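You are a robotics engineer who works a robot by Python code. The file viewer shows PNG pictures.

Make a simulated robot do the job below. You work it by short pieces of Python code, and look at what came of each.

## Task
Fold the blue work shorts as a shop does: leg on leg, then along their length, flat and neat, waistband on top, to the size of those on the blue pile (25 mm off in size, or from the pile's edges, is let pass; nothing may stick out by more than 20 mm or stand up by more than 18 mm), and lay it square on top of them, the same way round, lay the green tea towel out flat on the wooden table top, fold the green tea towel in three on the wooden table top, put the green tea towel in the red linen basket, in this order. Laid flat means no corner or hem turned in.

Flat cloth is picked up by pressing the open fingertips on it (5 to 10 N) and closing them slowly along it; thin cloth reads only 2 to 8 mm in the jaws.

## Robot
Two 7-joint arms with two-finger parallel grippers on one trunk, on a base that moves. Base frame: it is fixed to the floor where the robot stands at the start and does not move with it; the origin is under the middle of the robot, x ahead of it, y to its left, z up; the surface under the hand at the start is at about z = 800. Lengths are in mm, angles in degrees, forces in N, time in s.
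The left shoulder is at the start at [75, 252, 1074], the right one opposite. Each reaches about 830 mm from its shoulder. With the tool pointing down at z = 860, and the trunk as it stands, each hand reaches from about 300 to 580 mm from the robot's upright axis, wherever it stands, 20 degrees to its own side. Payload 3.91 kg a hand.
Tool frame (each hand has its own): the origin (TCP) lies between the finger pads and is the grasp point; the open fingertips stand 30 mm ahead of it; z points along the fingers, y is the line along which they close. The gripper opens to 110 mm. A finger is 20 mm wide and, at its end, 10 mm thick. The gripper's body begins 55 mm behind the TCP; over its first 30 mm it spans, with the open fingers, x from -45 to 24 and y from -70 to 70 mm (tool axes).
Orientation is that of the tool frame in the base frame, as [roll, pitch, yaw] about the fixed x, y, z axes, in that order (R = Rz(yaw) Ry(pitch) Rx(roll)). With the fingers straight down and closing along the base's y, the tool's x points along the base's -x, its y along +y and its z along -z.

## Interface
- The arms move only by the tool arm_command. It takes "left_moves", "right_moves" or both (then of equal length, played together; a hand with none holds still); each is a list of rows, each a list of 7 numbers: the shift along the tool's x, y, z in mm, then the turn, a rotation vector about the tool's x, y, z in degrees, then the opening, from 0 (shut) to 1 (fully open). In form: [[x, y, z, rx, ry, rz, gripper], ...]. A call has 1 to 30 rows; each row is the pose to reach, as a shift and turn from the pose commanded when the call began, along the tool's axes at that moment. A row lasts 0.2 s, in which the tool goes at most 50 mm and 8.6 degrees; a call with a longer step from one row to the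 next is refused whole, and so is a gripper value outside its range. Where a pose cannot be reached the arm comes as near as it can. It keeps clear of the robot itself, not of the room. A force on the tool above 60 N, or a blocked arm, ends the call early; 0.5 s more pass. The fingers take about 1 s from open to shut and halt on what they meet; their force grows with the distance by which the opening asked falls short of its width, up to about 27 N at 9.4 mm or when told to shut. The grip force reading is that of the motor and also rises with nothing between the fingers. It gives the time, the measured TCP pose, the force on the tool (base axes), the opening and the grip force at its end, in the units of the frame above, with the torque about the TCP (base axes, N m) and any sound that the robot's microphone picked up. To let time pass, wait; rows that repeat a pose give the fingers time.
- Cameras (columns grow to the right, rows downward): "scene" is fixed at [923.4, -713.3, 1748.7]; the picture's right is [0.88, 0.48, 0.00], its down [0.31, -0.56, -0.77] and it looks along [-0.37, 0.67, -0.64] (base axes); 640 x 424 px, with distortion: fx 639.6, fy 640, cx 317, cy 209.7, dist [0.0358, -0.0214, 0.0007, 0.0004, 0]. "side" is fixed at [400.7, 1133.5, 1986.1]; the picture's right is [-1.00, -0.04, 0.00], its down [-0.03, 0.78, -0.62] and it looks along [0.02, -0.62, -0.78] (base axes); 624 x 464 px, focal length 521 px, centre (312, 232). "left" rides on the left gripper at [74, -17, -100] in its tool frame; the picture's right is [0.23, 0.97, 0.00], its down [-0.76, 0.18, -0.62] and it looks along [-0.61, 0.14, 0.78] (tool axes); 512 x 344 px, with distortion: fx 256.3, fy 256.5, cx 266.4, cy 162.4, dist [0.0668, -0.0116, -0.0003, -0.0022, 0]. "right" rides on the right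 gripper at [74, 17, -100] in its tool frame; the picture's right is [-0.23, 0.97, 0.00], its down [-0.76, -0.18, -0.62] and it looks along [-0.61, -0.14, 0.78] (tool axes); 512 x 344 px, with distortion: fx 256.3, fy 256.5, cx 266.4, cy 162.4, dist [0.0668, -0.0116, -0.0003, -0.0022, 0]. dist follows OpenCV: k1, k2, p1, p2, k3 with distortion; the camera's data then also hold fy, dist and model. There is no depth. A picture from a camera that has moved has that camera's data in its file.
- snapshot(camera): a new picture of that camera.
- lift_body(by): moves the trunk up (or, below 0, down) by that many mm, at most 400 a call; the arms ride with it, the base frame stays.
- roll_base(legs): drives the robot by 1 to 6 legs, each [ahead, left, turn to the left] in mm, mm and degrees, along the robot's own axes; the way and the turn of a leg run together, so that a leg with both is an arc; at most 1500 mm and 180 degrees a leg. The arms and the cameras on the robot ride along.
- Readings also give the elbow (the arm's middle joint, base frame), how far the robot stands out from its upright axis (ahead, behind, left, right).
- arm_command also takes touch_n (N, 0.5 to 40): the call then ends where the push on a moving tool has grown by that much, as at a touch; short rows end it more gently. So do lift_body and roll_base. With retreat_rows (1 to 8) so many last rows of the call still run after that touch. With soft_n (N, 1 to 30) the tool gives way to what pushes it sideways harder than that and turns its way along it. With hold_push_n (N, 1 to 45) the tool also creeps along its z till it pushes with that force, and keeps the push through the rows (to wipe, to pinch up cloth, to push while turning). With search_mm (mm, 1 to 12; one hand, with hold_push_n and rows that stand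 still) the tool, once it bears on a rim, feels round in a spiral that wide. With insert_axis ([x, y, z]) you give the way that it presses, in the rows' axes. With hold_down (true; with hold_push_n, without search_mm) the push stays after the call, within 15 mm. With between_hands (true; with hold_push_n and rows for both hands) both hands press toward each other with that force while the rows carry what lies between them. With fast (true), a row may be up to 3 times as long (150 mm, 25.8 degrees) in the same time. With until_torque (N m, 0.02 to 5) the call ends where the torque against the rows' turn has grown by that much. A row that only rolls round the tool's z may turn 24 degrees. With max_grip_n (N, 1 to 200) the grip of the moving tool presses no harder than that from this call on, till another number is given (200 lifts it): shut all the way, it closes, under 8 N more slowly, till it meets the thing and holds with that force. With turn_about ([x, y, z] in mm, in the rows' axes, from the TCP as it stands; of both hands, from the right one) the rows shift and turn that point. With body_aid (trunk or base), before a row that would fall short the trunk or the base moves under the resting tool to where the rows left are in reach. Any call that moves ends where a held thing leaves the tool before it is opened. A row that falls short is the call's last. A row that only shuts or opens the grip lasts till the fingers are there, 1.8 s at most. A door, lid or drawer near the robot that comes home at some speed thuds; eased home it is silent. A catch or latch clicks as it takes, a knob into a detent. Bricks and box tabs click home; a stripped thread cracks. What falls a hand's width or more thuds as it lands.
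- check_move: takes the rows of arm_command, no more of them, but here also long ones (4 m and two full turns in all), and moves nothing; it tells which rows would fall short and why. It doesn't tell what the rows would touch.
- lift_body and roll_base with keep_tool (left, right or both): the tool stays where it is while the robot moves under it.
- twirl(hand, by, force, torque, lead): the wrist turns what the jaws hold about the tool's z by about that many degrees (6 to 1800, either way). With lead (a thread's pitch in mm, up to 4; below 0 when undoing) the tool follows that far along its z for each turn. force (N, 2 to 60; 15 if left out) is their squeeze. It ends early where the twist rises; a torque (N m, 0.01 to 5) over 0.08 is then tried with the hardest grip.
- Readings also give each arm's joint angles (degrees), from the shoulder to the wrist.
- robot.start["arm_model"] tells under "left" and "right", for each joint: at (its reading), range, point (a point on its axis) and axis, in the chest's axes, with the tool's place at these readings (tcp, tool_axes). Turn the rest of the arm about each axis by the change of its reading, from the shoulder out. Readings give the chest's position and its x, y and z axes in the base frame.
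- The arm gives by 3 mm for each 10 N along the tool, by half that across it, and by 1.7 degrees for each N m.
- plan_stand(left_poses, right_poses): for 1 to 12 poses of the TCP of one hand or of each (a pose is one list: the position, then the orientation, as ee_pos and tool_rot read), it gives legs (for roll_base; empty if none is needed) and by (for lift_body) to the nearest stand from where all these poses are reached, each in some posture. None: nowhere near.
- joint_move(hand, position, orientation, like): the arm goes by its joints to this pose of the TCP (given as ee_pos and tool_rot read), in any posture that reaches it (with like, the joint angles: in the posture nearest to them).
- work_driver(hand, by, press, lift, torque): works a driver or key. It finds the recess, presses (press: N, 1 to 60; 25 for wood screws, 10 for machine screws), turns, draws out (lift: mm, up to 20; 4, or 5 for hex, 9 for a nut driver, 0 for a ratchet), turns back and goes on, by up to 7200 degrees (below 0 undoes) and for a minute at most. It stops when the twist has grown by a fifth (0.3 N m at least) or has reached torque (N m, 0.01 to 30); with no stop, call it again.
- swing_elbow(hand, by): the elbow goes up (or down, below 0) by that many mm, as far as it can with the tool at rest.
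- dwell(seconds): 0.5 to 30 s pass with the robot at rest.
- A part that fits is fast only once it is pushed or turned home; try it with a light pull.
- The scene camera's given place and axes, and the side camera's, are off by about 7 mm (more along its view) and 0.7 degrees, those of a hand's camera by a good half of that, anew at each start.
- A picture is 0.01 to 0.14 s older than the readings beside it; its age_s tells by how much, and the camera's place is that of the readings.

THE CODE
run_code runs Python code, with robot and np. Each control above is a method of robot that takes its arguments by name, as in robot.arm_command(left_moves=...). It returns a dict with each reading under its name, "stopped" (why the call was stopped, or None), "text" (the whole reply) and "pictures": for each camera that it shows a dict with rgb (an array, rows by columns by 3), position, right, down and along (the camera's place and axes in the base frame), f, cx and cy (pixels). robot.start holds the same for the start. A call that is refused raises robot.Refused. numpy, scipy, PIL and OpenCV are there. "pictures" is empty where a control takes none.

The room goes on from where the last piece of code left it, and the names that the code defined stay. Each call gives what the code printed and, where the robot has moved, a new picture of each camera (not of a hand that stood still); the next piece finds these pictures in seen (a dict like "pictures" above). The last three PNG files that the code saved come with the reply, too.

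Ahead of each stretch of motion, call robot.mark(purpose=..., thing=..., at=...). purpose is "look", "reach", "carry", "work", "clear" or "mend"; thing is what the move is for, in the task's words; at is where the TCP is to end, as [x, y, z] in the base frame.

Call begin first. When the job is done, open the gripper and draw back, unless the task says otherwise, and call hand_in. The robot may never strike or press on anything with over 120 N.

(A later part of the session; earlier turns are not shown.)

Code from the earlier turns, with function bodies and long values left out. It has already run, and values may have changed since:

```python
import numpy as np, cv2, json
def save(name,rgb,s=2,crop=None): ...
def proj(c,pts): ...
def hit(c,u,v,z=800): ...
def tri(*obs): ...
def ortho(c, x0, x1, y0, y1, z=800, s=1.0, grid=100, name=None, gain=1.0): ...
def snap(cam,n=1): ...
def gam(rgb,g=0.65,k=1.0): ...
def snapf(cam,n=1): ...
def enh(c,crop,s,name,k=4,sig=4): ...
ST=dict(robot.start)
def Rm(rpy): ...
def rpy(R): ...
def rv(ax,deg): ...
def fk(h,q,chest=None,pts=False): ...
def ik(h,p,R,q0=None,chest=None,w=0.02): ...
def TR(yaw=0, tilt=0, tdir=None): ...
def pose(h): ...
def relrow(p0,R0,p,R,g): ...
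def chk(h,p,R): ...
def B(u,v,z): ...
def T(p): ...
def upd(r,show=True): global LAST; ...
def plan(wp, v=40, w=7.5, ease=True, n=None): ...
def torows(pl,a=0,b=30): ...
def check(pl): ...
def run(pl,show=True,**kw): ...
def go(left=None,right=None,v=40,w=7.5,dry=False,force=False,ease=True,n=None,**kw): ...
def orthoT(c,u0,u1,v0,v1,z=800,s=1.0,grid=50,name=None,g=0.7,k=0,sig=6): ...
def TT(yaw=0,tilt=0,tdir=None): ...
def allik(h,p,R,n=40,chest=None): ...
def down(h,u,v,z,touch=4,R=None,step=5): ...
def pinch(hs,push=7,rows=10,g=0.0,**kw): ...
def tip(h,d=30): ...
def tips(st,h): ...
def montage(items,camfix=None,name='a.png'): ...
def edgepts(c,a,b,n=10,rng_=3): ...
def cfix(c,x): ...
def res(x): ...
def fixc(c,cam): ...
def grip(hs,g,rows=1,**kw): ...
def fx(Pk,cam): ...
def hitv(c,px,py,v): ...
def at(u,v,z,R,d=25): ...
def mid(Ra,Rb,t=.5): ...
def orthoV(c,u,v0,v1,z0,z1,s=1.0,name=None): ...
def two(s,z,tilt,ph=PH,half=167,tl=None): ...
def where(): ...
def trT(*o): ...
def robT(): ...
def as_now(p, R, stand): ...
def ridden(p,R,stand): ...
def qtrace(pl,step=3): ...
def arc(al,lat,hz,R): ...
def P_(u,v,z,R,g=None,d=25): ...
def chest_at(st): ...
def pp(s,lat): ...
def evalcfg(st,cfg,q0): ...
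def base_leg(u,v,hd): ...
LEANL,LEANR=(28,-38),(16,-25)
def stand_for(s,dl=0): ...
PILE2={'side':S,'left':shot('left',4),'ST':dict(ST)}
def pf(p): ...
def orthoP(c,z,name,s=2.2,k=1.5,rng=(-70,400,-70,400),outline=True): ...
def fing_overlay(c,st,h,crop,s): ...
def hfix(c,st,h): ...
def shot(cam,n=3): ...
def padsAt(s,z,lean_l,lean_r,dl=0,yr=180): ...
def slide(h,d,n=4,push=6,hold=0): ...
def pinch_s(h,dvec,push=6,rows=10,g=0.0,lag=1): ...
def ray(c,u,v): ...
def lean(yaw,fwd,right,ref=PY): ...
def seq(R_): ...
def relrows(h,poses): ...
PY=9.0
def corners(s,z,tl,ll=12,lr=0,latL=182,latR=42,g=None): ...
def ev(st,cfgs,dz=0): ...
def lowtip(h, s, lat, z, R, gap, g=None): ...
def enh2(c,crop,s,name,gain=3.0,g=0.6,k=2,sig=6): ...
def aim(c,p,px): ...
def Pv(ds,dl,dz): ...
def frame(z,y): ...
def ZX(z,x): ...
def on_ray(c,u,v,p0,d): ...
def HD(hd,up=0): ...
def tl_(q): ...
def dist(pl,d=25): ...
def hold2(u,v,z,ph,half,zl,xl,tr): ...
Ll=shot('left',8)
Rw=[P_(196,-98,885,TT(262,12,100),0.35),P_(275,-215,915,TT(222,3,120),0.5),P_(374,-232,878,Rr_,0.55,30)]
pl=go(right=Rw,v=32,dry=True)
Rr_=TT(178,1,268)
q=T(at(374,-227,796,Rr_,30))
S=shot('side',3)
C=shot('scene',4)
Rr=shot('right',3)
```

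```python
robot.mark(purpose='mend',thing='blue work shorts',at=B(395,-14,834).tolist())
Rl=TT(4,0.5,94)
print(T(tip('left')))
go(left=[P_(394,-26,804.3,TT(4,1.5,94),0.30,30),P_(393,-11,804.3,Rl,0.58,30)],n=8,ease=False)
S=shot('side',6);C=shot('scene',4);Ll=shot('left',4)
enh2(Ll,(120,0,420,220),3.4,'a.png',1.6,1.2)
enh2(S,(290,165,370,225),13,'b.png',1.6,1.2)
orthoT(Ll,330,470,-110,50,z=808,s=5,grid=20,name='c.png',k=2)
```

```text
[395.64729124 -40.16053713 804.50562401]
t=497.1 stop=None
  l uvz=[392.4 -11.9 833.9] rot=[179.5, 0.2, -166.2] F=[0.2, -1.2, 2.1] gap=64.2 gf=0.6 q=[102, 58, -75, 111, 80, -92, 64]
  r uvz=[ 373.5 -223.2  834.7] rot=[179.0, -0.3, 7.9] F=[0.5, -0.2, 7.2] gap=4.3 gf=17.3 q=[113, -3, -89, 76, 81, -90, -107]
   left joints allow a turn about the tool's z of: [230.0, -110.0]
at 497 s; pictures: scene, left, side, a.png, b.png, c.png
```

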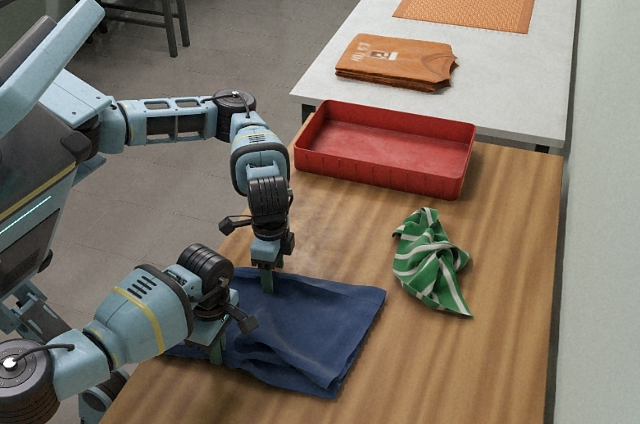

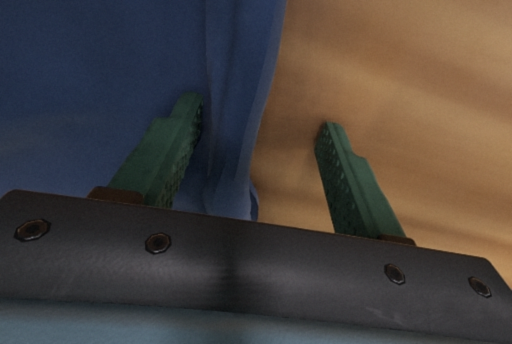

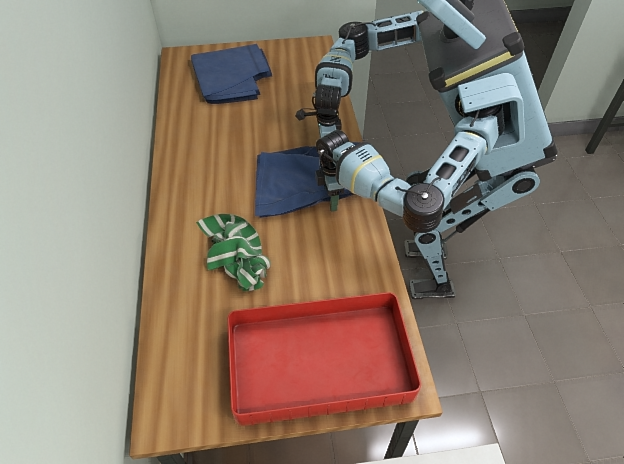

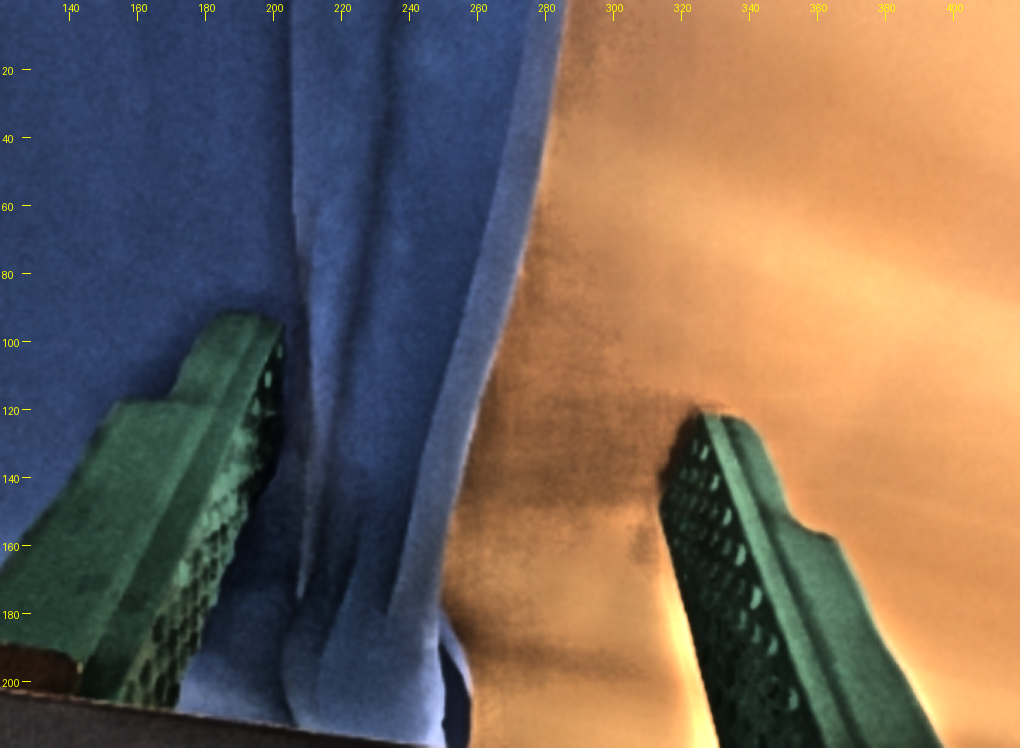

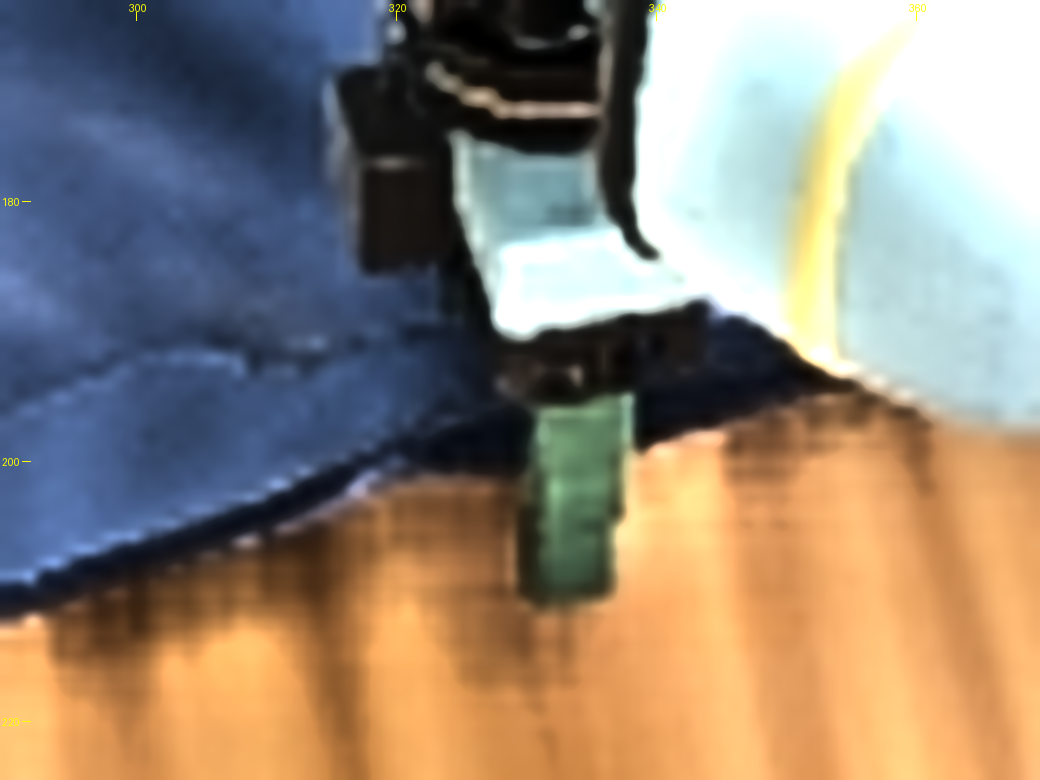

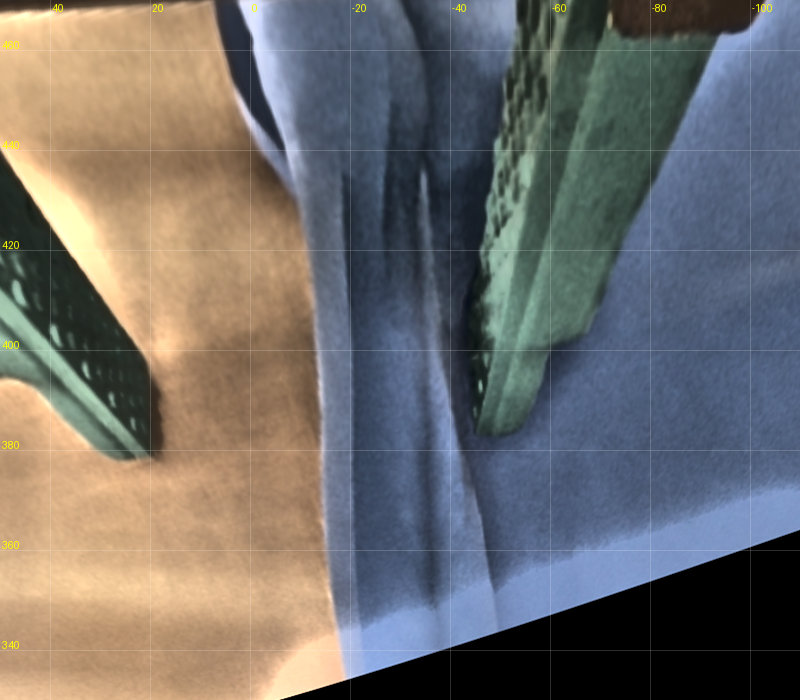

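```python
Rl=TT(4,2.2,274)
go(left=[P_(393.5,-20,804.3,Rl,0.44,30)],right=[(*pose('right'),0.0)],n=3)
robot.mark(purpose='work',thing='blue work shorts',at=B(395,-40,834).tolist())
pinch_s('left',B(1.5,-20,0),push=7,rows=8,lag=1)
S=shot('side',8);C=shot('scene',4);Ll=shot('left',4)
enh2(Ll,(160,0,400,220),3.4,'a.png',1.6,1.2)
enh2(S,(290,165,370,225),13,'b.png',1.6,1.2)
```

```text
t=497.9 stop=None
  l uvz=[393.6 -17.6 833.7] rot=[-177.8, -0.2, -166.2] F=[0.4, 0.5, 0.7] gap=48.4 gf=0.1 q=[101, 58, -74, 111, 81, -90, 63]
  r uvz=[ 373.5 -223.1  834.7] rot=[178.9, -0.3, 7.9] F=[0.4, -0.8, 7.2] gap=4.3 gf=16.7 q=[113, -3, -89, 76, 81, -90, -107]
   left joints allow a turn about the tool's z of: [230.0, -110.0] | right joints allow a turn about the tool's z of: [290.0, -60.0]
t=500.9 stop=None
  l uvz=[396.1 -37.1 832.8] rot=[-177.9, -0.3, -166.2] F=[-0.1, 1.0, 5.6] gap=4.3 gf=27.0 q=[101, 55, -74, 110, 80, -91, 65]
  r uvz=[ 373.4 -223.1  834.6] rot=[179.0, -0.3, 7.9] F=[0.5, -0.4, 7.5] gap=4.3 gf=16.7 q=[113, -3, -89, 76, 81, -90, -107]
   left joints allow a turn about the tool's z of: [230.0, -110.0]
at 501 s; pictures: scene, left, side, a.png, b.png
```

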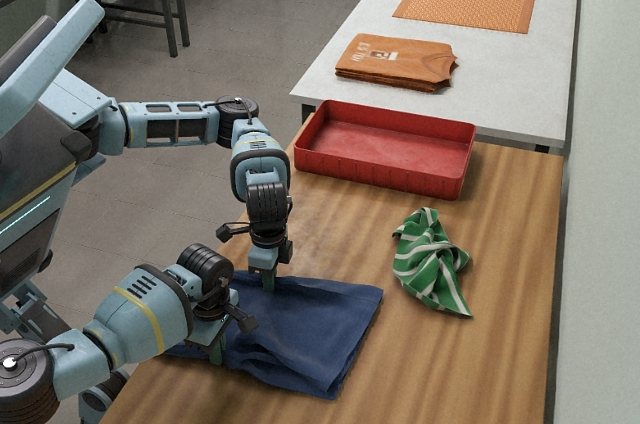

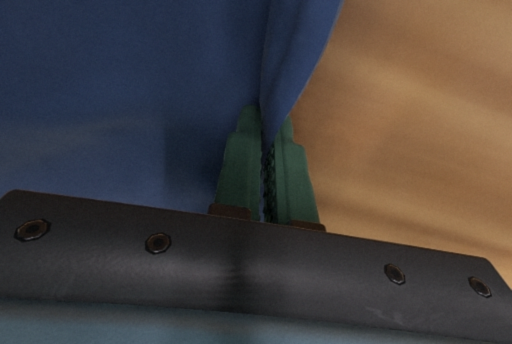

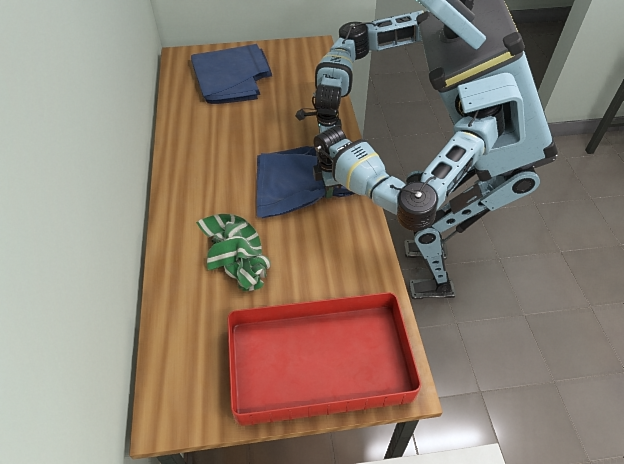

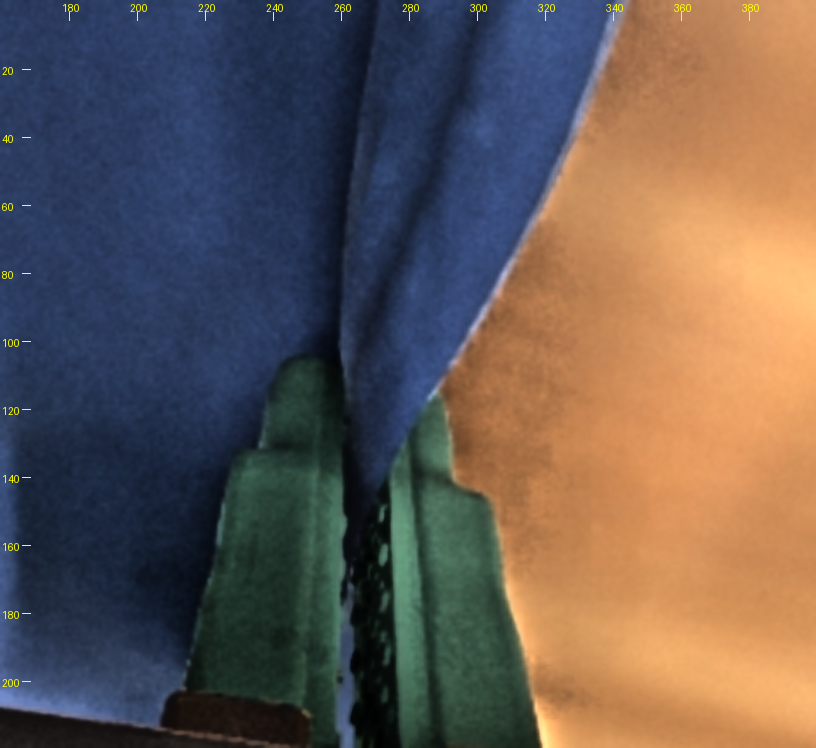

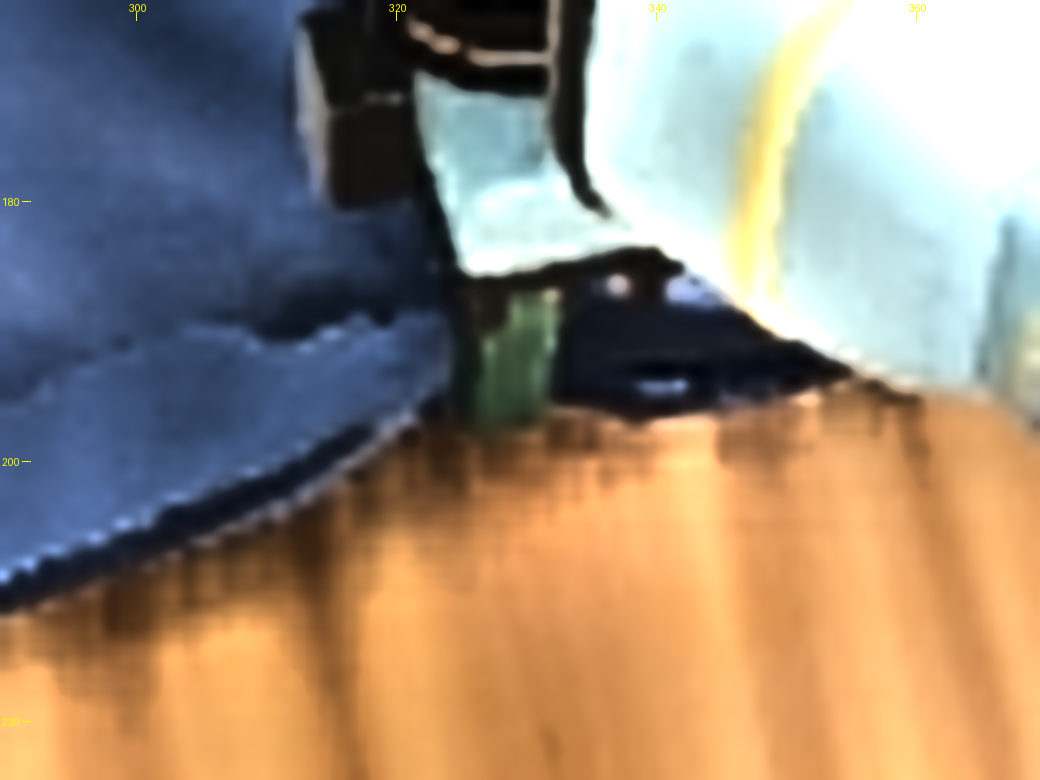

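```python
lp,rp=T(tip('left',25)),T(tip('right',25));print(lp,rp,np.linalg.norm(lp-rp))
robot.mark(purpose='carry',thing='blue work shorts',at=B(420,-40,1120).tolist())
go(left=[P_(lp[0]+8,lp[1],855,TT(2,3,-88))],right=[P_(rp[0]+8,rp[1],855,TT(177,0,0))],v=12,w=4)
S=shot('side',8);C=shot('scene',4);Ll=shot('left',4)
enh2(Ll,(160,0,400,220),3.4,'a.png',1.6,1.2)
enh2(S,(270,155,370,225),11,'b.png',1.8,1.0)
enh2(C,(100,250,400,420),4,'c.png',1.7,1.0)
```

```text
[396.05196733 -37.99459301 807.81713262] [ 373.56417456 -223.55179182  809.60415026] 186.92342893628336
t=502.3 stop=None
  l uvz=[403.4 -38.3 877. ] rot=[-177.1, 0.0, -168.3] F=[-0.1, -0.6, -1.0] gap=4.3 gf=27.0 q=[105, 55, -71, 110, 84, -96, 63]
  r uvz=[ 381.8 -223.9  877. ] rot=[179.9, 0.4, 6.6] F=[-0.3, 0.5, -0.1] gap=4.3 gf=16.8 q=[116, -3, -85, 75, 84, -94, -107]
   left joints allow a turn about the tool's z of: [230.0, -110.0] | right joints allow a turn about the tool's z of: [280.0, -60.0]
at 503 s; pictures: scene, right, left, side, a.png, b.png, c.png
```

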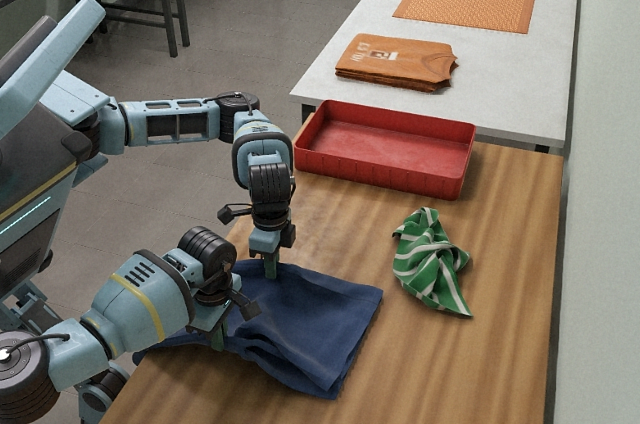

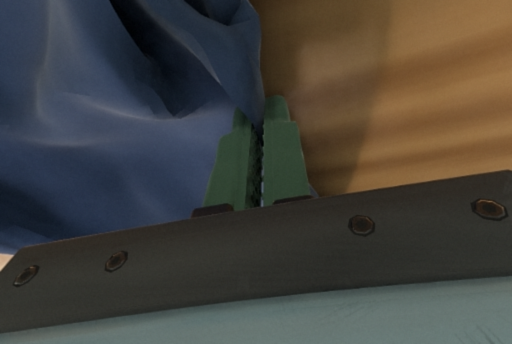

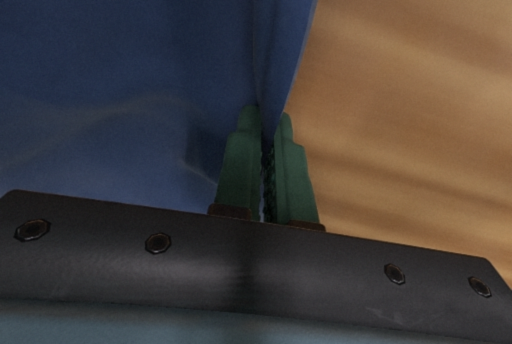

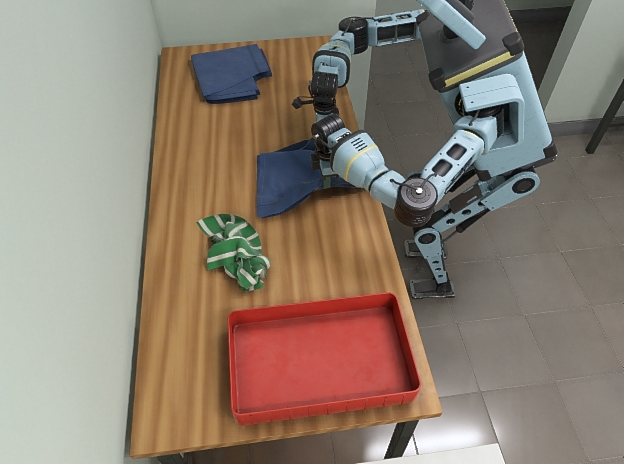

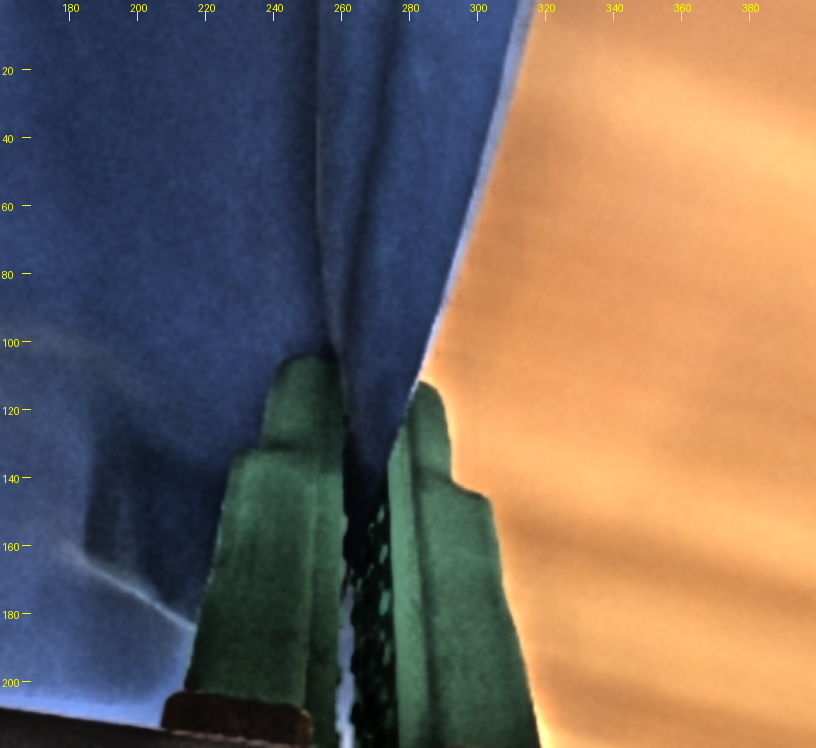

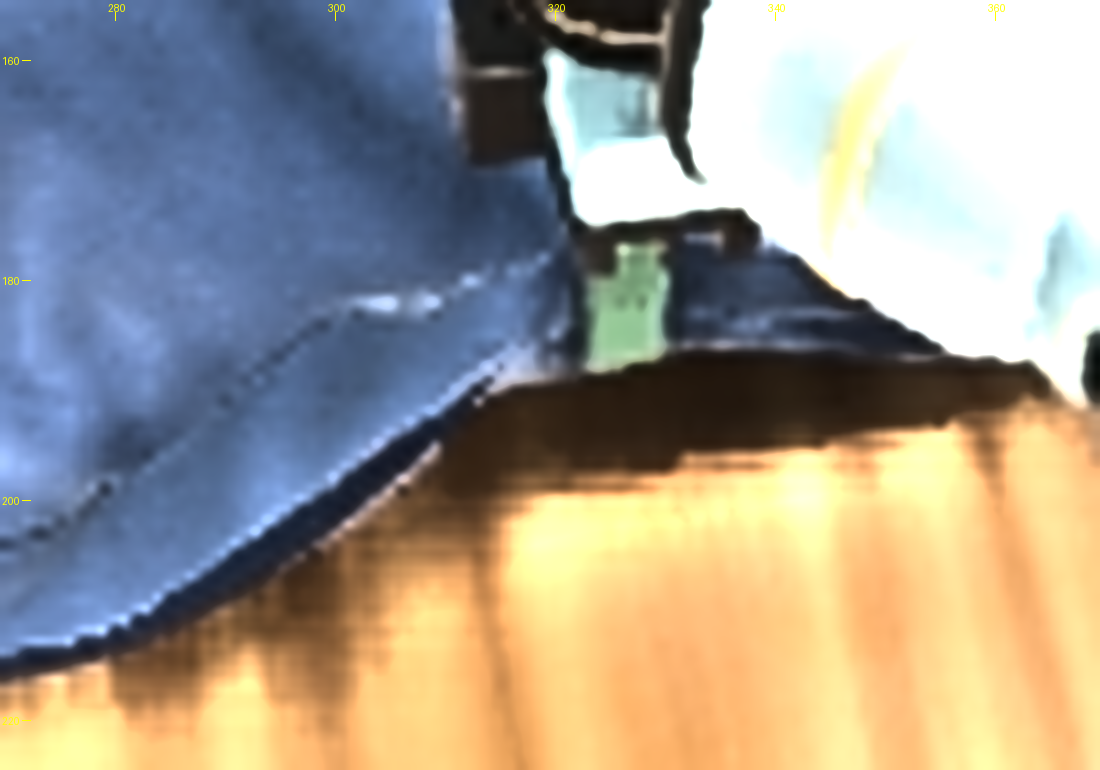

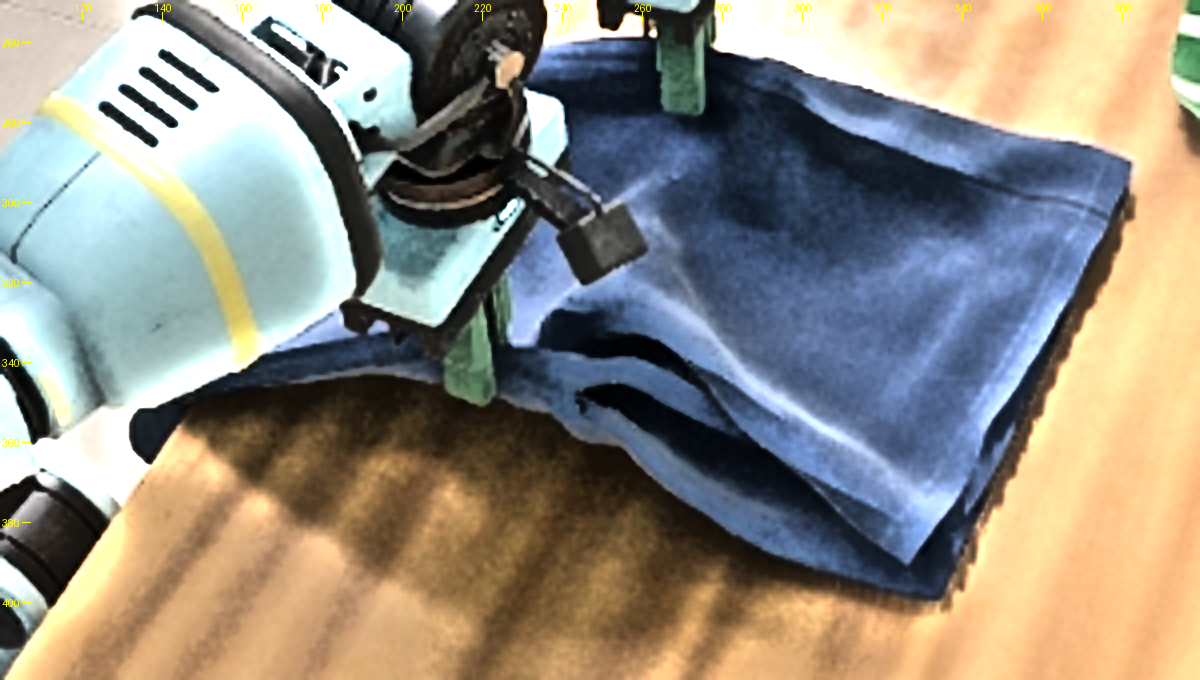

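```python
print(LEANL,LEANR)
Lw=[P_(425,-40,1085,TT(-2,9,-70))];Rw=[P_(412,-233,1085,TT(178,5,0))]
pl=go(left=Lw,right=Rw,v=22,w=4,dry=True);print(dist(pl))
go(left=Lw,right=Rw,v=22,w=4)
upd(robot.dwell(seconds=1.5))
S=shot('side',2);C=shot('scene',2);Ll=shot('left',2);Rr=shot('right',2)
enh2(S,(250,60,400,220),6,'a.png',1.6,1.0)
enh2(C,(90,170,380,424),3.6,'b.png',1.7,1.0)
```

```text
(28, -38) (16, -25)
rows 13 CHECK: every row is in reach
[186, 186, 187, 188, 188, 189, 190, 191, 191, 192, 193, 193, 193]
t=505.6 stop=None
  l uvz=[ 424.   -35.6 1108.7] rot=[-171.7, 3.2, -172.1] F=[0.4, -0.6, -1.1] gap=4.3 gf=27.0 q=[141, 51, -79, 94, 108, -106, 54]
  r uvz=[ 409.4 -233.3 1110.4] rot=[-179.8, -5.1, 7.7] F=[-0.4, 0.3, -0.8] gap=4.3 gf=16.3 q=[143, -7, -80, 57, 100, -104, -119]
   left joints allow a turn about the tool's z of: [220.0, -120.0] | right joints allow a turn about the tool's z of: [300.0, -50.0]
t=507.1 stop=None
  l uvz=[ 424.2  -35.7 1109.2] rot=[-171.7, 3.2, -172.1] F=[0.3, -0.5, -1.2] gap=4.3 gf=27.1 q=[141, 51, -79, 94, 108, -106, 54]
  r uvz=[ 409.7 -233.2 1109.9] rot=[-179.8, -5.1, 7.7] F=[-0.5, 0.5, -0.5] gap=4.3 gf=16.9 q=[143, -7, -80, 57, 100, -104, -119]
at 509 s; pictures: scene, right, left, side, a.png, b.png
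```

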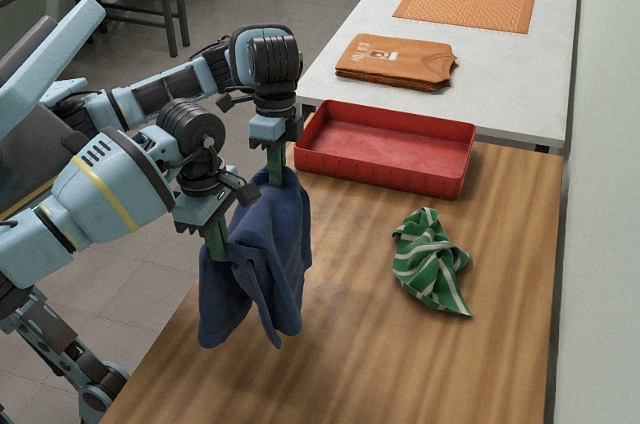

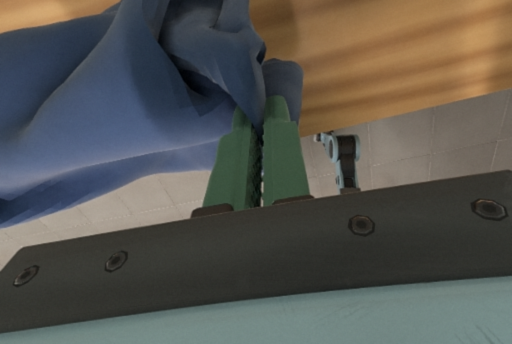

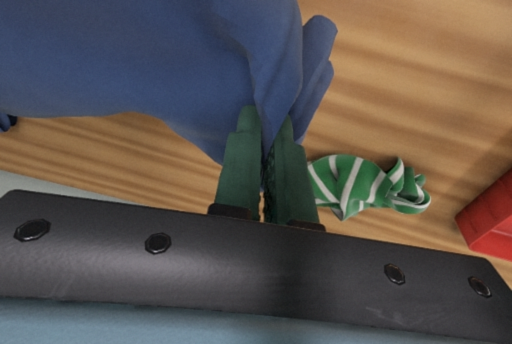

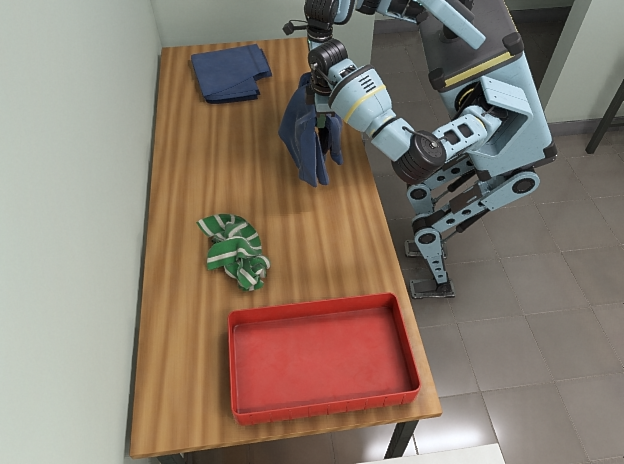

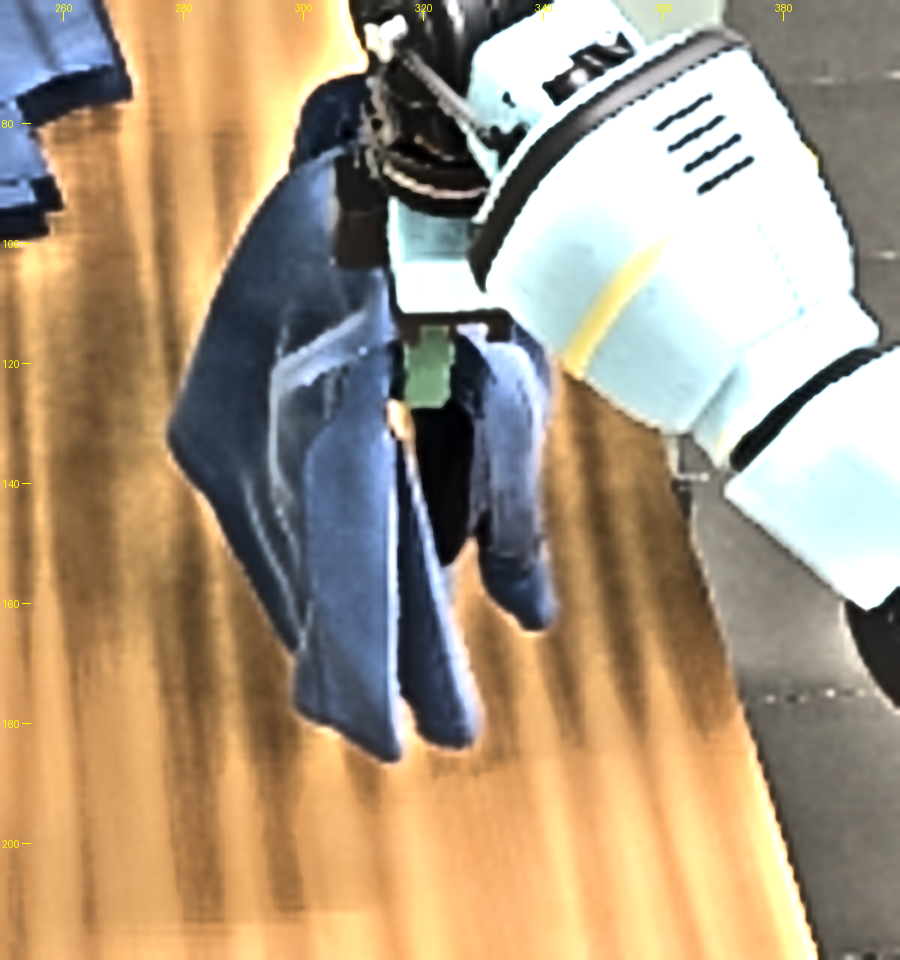

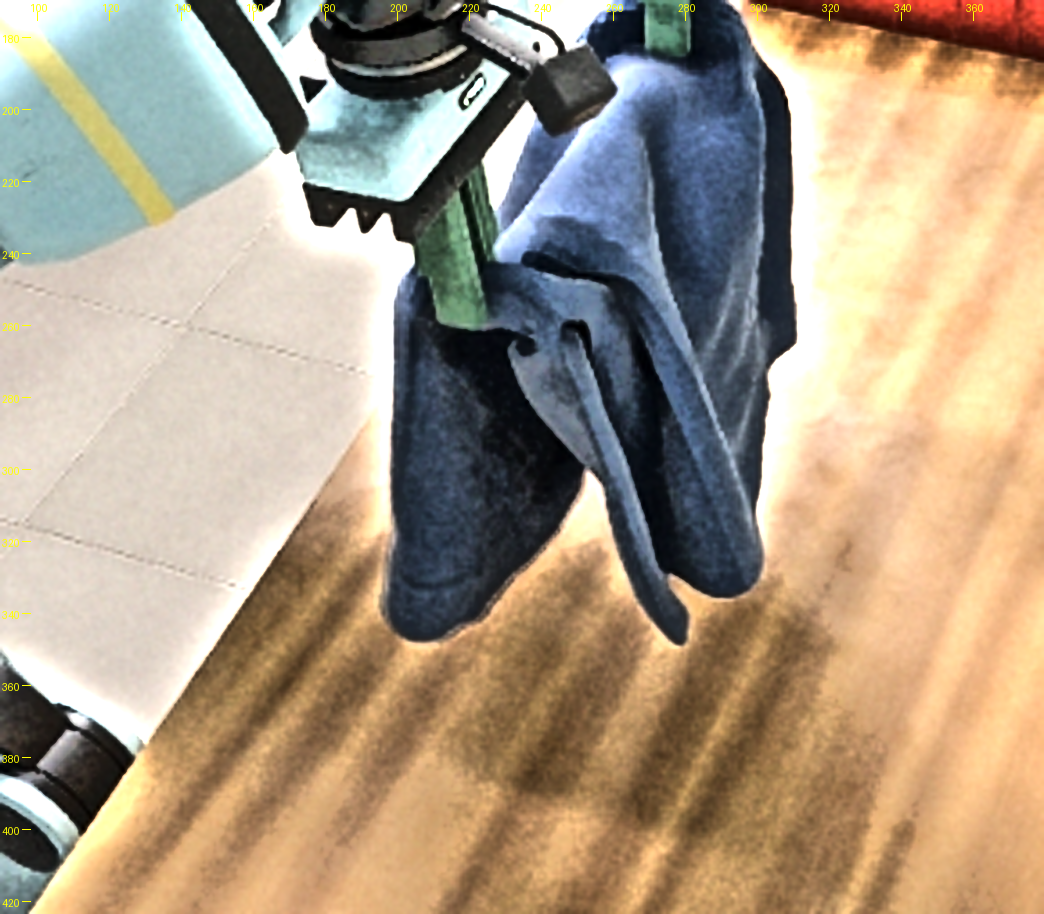

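```python
Lw=[P_(426,-28,1085,TT(-2,9,-70))];Rw=[P_(411,-245,1085,TT(178,5,0))]
go(left=Lw,right=Rw,n=8,ease=False,touch_n=2.0)
print(np.linalg.norm(tip('left',25)-tip('right',25)))
S=shot('side',2);C=shot('scene',2);Ll=shot('left',2);Rr=shot('right',3)
enh2(S,(250,60,400,220),5,'a.png',1.6,1.0)
enh2(C,(170,150,340,370),4.4,'b.png',1.7,1.0)
enh2(Rr,(0,0,340,230),3.2,'c.png',1.7,1.2)
```

```text
t=510.7 stop=stopped in row 5 (right hand): the force on the tool changed by as much as was asked; the commanded pose now lies on the row's line, as far along as the tool got
  l uvz=[ 424.7  -31.5 1108.4] rot=[-171.7, 3.2, -172.1] F=[0.5, -1.5, -1.6] gap=4.3 gf=26.6 q=[140, 51, -79, 94, 108, -106, 54]
  r uvz=[ 409.2 -236.3 1110. ] rot=[-179.7, -5.1, 7.7] F=[-0.1, 1.5, -0.8] gap=4.3 gf=16.6 q=[143, -7, -80, 58, 100, -105, -118]
   left joints allow a turn about the tool's z of: [220.0, -120.0] | right joints allow a turn about the tool's z of: [300.0, -50.0] | stopped in row 5 (right hand): the force on the tool changed by as much as was asked; the commanded pose now lies on the row's line, as far along as the tool got
201.6493890626254
at 511 s; pictures: scene, right, left, side, a.png, b.png, c.png
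```

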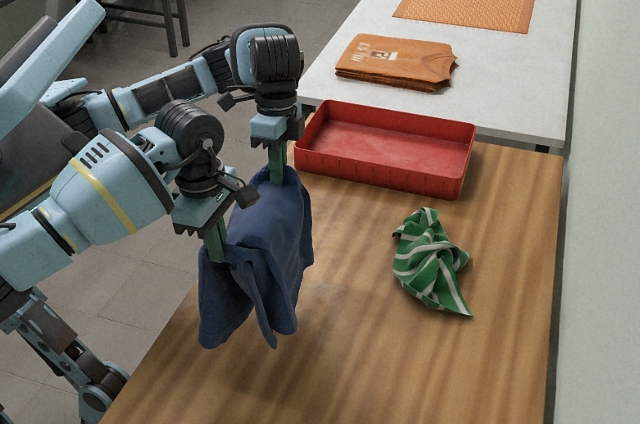

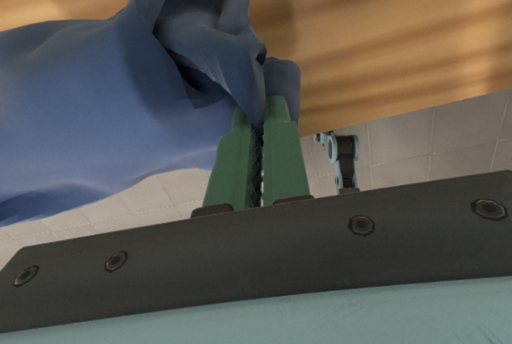

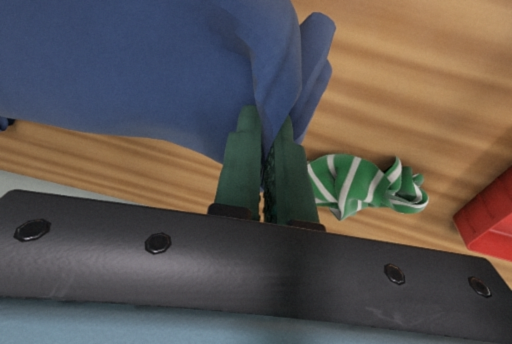

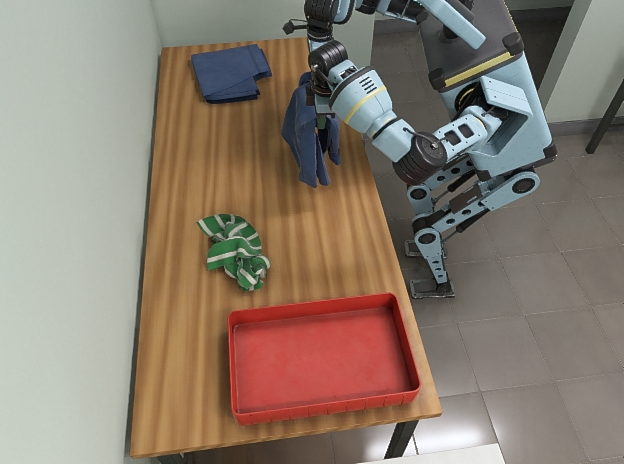

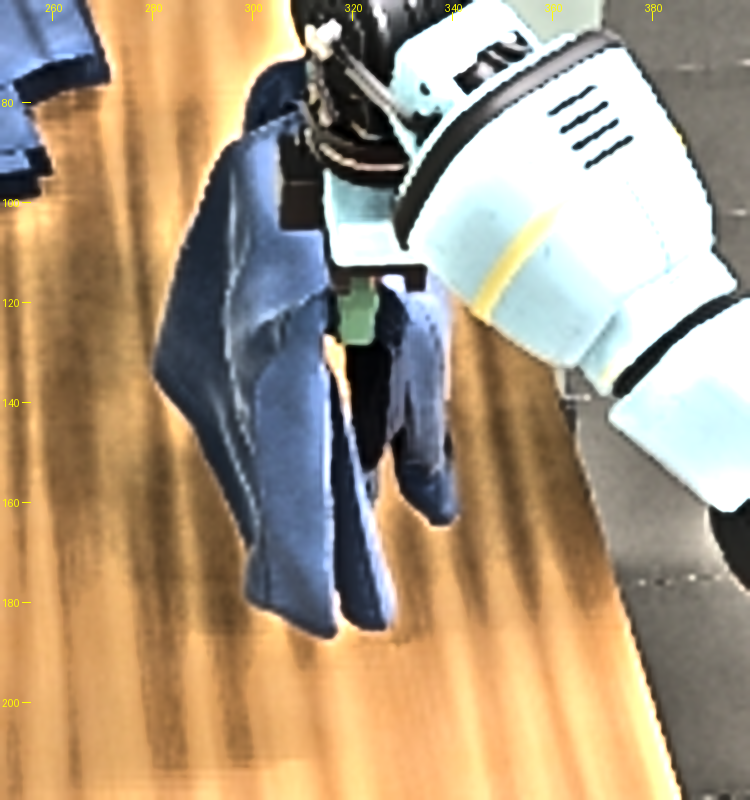

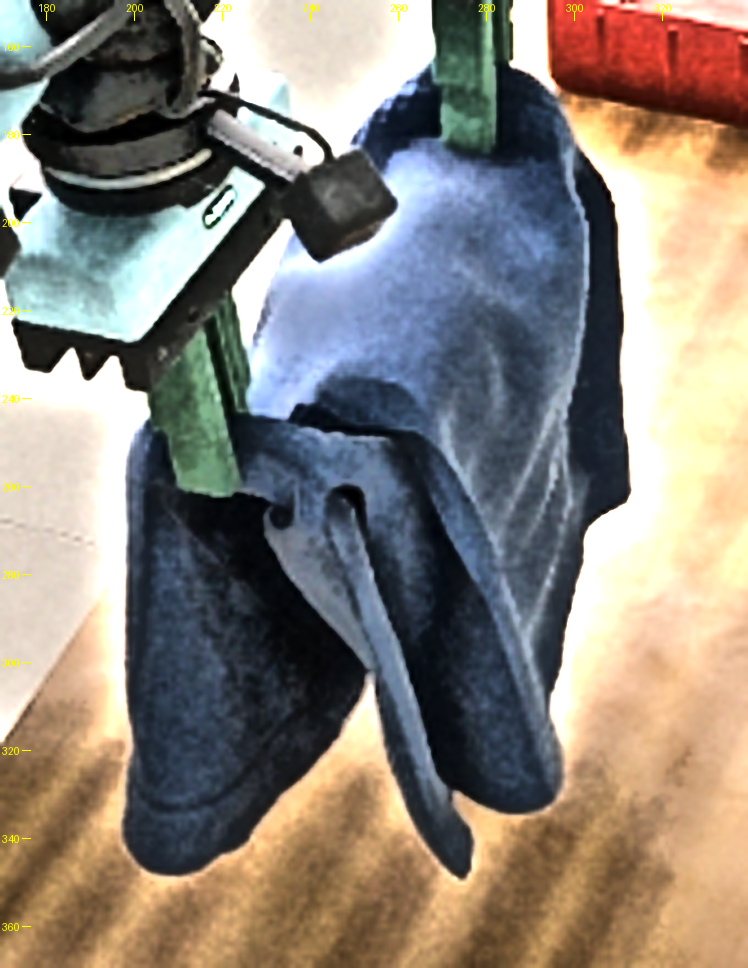

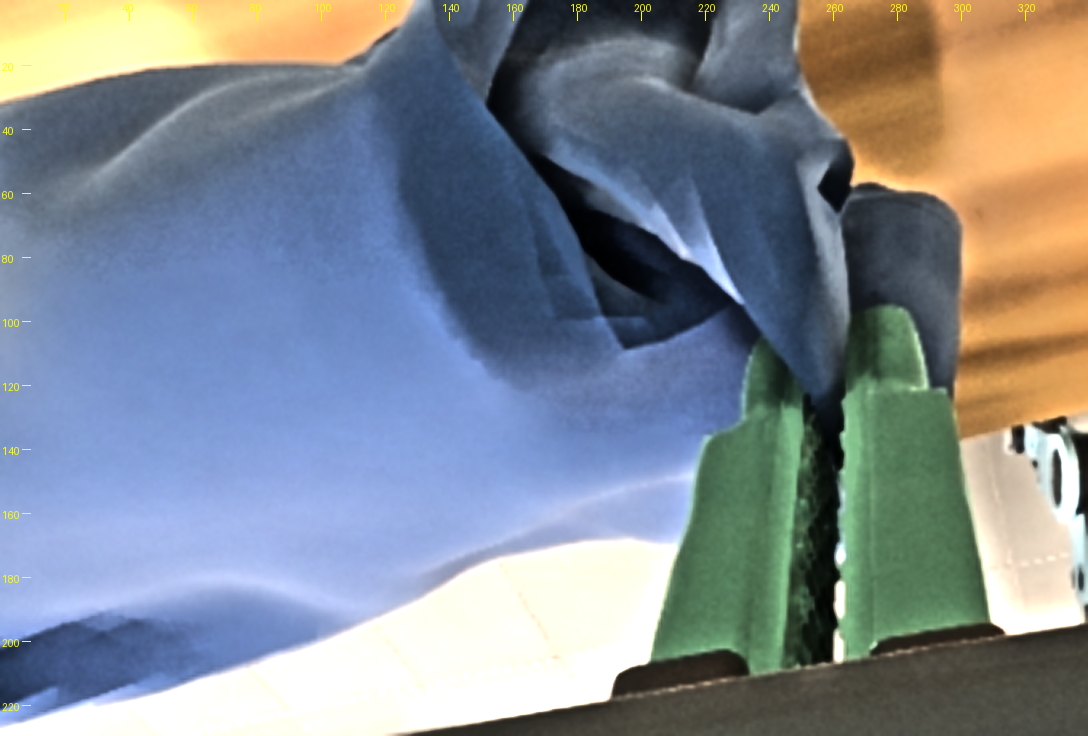

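```python
HALF=102.
def pads2(s,z,c,lean_l,lean_r,yl=PY-5,yr=180,half=None,ds=0):
    h=HALF if half is None else half
    return P_(*pp(s+ds,c+h),z,TT(yl,*lean_l)),P_(*pp(s-ds,c-h),z,TT(yr,*lean_r))
robot.mark(purpose='carry',thing='blue work shorts',at=pads2(25,860,120,LEANL,LEANR)[1][0].tolist())
upd(robot.roll_base(legs=[base_leg(*stand_for(690,12))]));where()
Lp,Rp=pads2(690,908,132,LEANL,LEANR)
Lm=(0.5*(pose('left')[0]+Lp[0])+[0,0,45],mid(pose('left')[1],Lp[1]),None);Rm_=(0.5*(pose('right')[0]+Rp[0])+[0,0,45],mid(pose('right')[1],Rp[1]),None)
pl=go(left=[Lm,Lp],right=[Rm_,Rp],v=25,w=5,dry=True);print(dist(pl))
print(T(tip('left',25)),T(tip('right',25)))
Ll=shot('left',5);S=shot('side',5)
```

```text
t=514.4 stop=None
  l uvz=[  75.5 -292.7 1108.8] rot=[-171.6, 3.1, -177.2] F=[0.4, -1.4, -1.5] gap=4.3 gf=27.4 q=[141, 51, -79, 94, 108, -106, 54]
  r uvz=[  42.6 -495.  1109.4] rot=[-179.8, -5.0, 2.6] F=[0.6, 1.4, -0.5] gap=4.3 gf=17.1 q=[143, -7, -80, 58, 100, -105, -118]
robot uv [-492. -452.] hd -13.4 chest [-433. -466. 1088.] elbows [ -94.  -40. 1160.] [-163. -718. 1201.] [-341.0, 173.0]
rows 20 CHECK: every row is in reach
[201, 201, 200, 200, 200, 200, 200, 200, 200, 200, 200, 201, 201, 201, 202, 202, 203, 203, 204, 204]
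[  76.35117943 -296.48545704 1084.10438246] [  44.78732901 -495.13894149 1084.49528428]
at 516 s; pictures: scene, right, left, side
```

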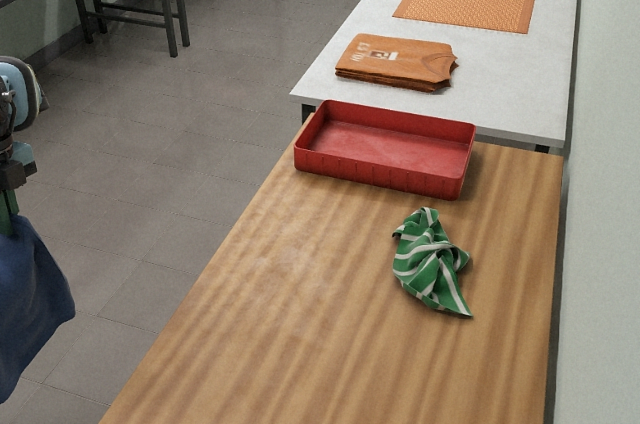

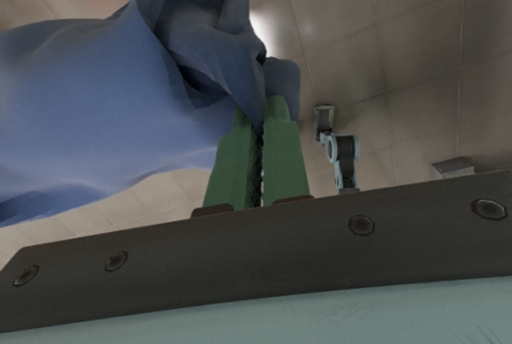

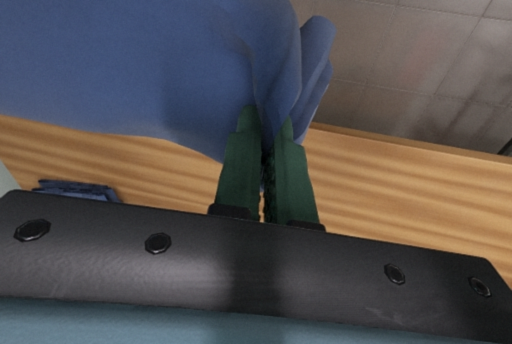

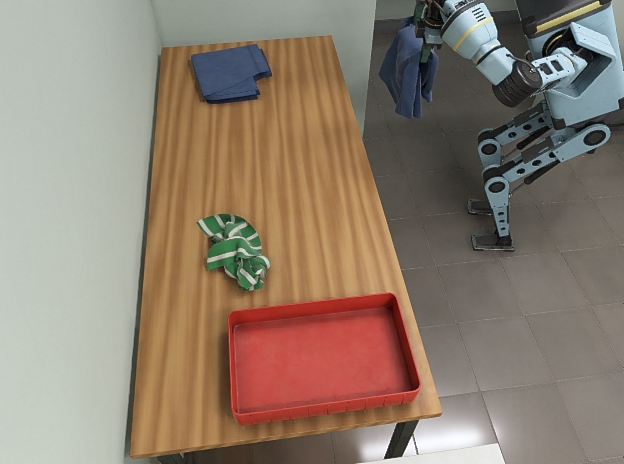

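```python
go(left=[Lm,Lp],right=[Rm_,Rp],v=25,w=5);where()
Ll=shot('left',6);S=shot('side',6);Rr=shot('right',3)
RUN1={'left':Ll,'side':S,'ST':dict(ST)}
enh2(S,(170,0,450,150),4.4,'a.png',1.5,1.0)
enh2(Ll,(60,60,400,220),3.6,'b.png',1.6,1.2)
```

```text
t=522.3 stop=None
  l uvz=[  82.  -675.5  930.1] rot=[-160.0, 20.6, -162.7] F=[1.7, -2.6, -2.0] gap=4.3 gf=27.4 q=[125, 3, -92, 76, 72, -70, 94]
  r uvz=[ 117.4 -879.8  931.5] rot=[173.2, -14.5, 10.7] F=[-1.1, 3.3, -0.8] gap=4.3 gf=16.7 q=[124, 34, -88, 68, 79, -83, -159]
   left joints allow a turn about the tool's z of: [260.0, -80.0] | right joints allow a turn about the tool's z of: [330.0, -10.0]
robot uv [-493. -452.] hd -13.4 chest [-434. -467. 1089.] elbows [ -39. -315. 1101.] [-228. -940. 1093.] [-341.0, 173.0]
at 523 s; pictures: scene, right, left, side, a.png, b.png
```

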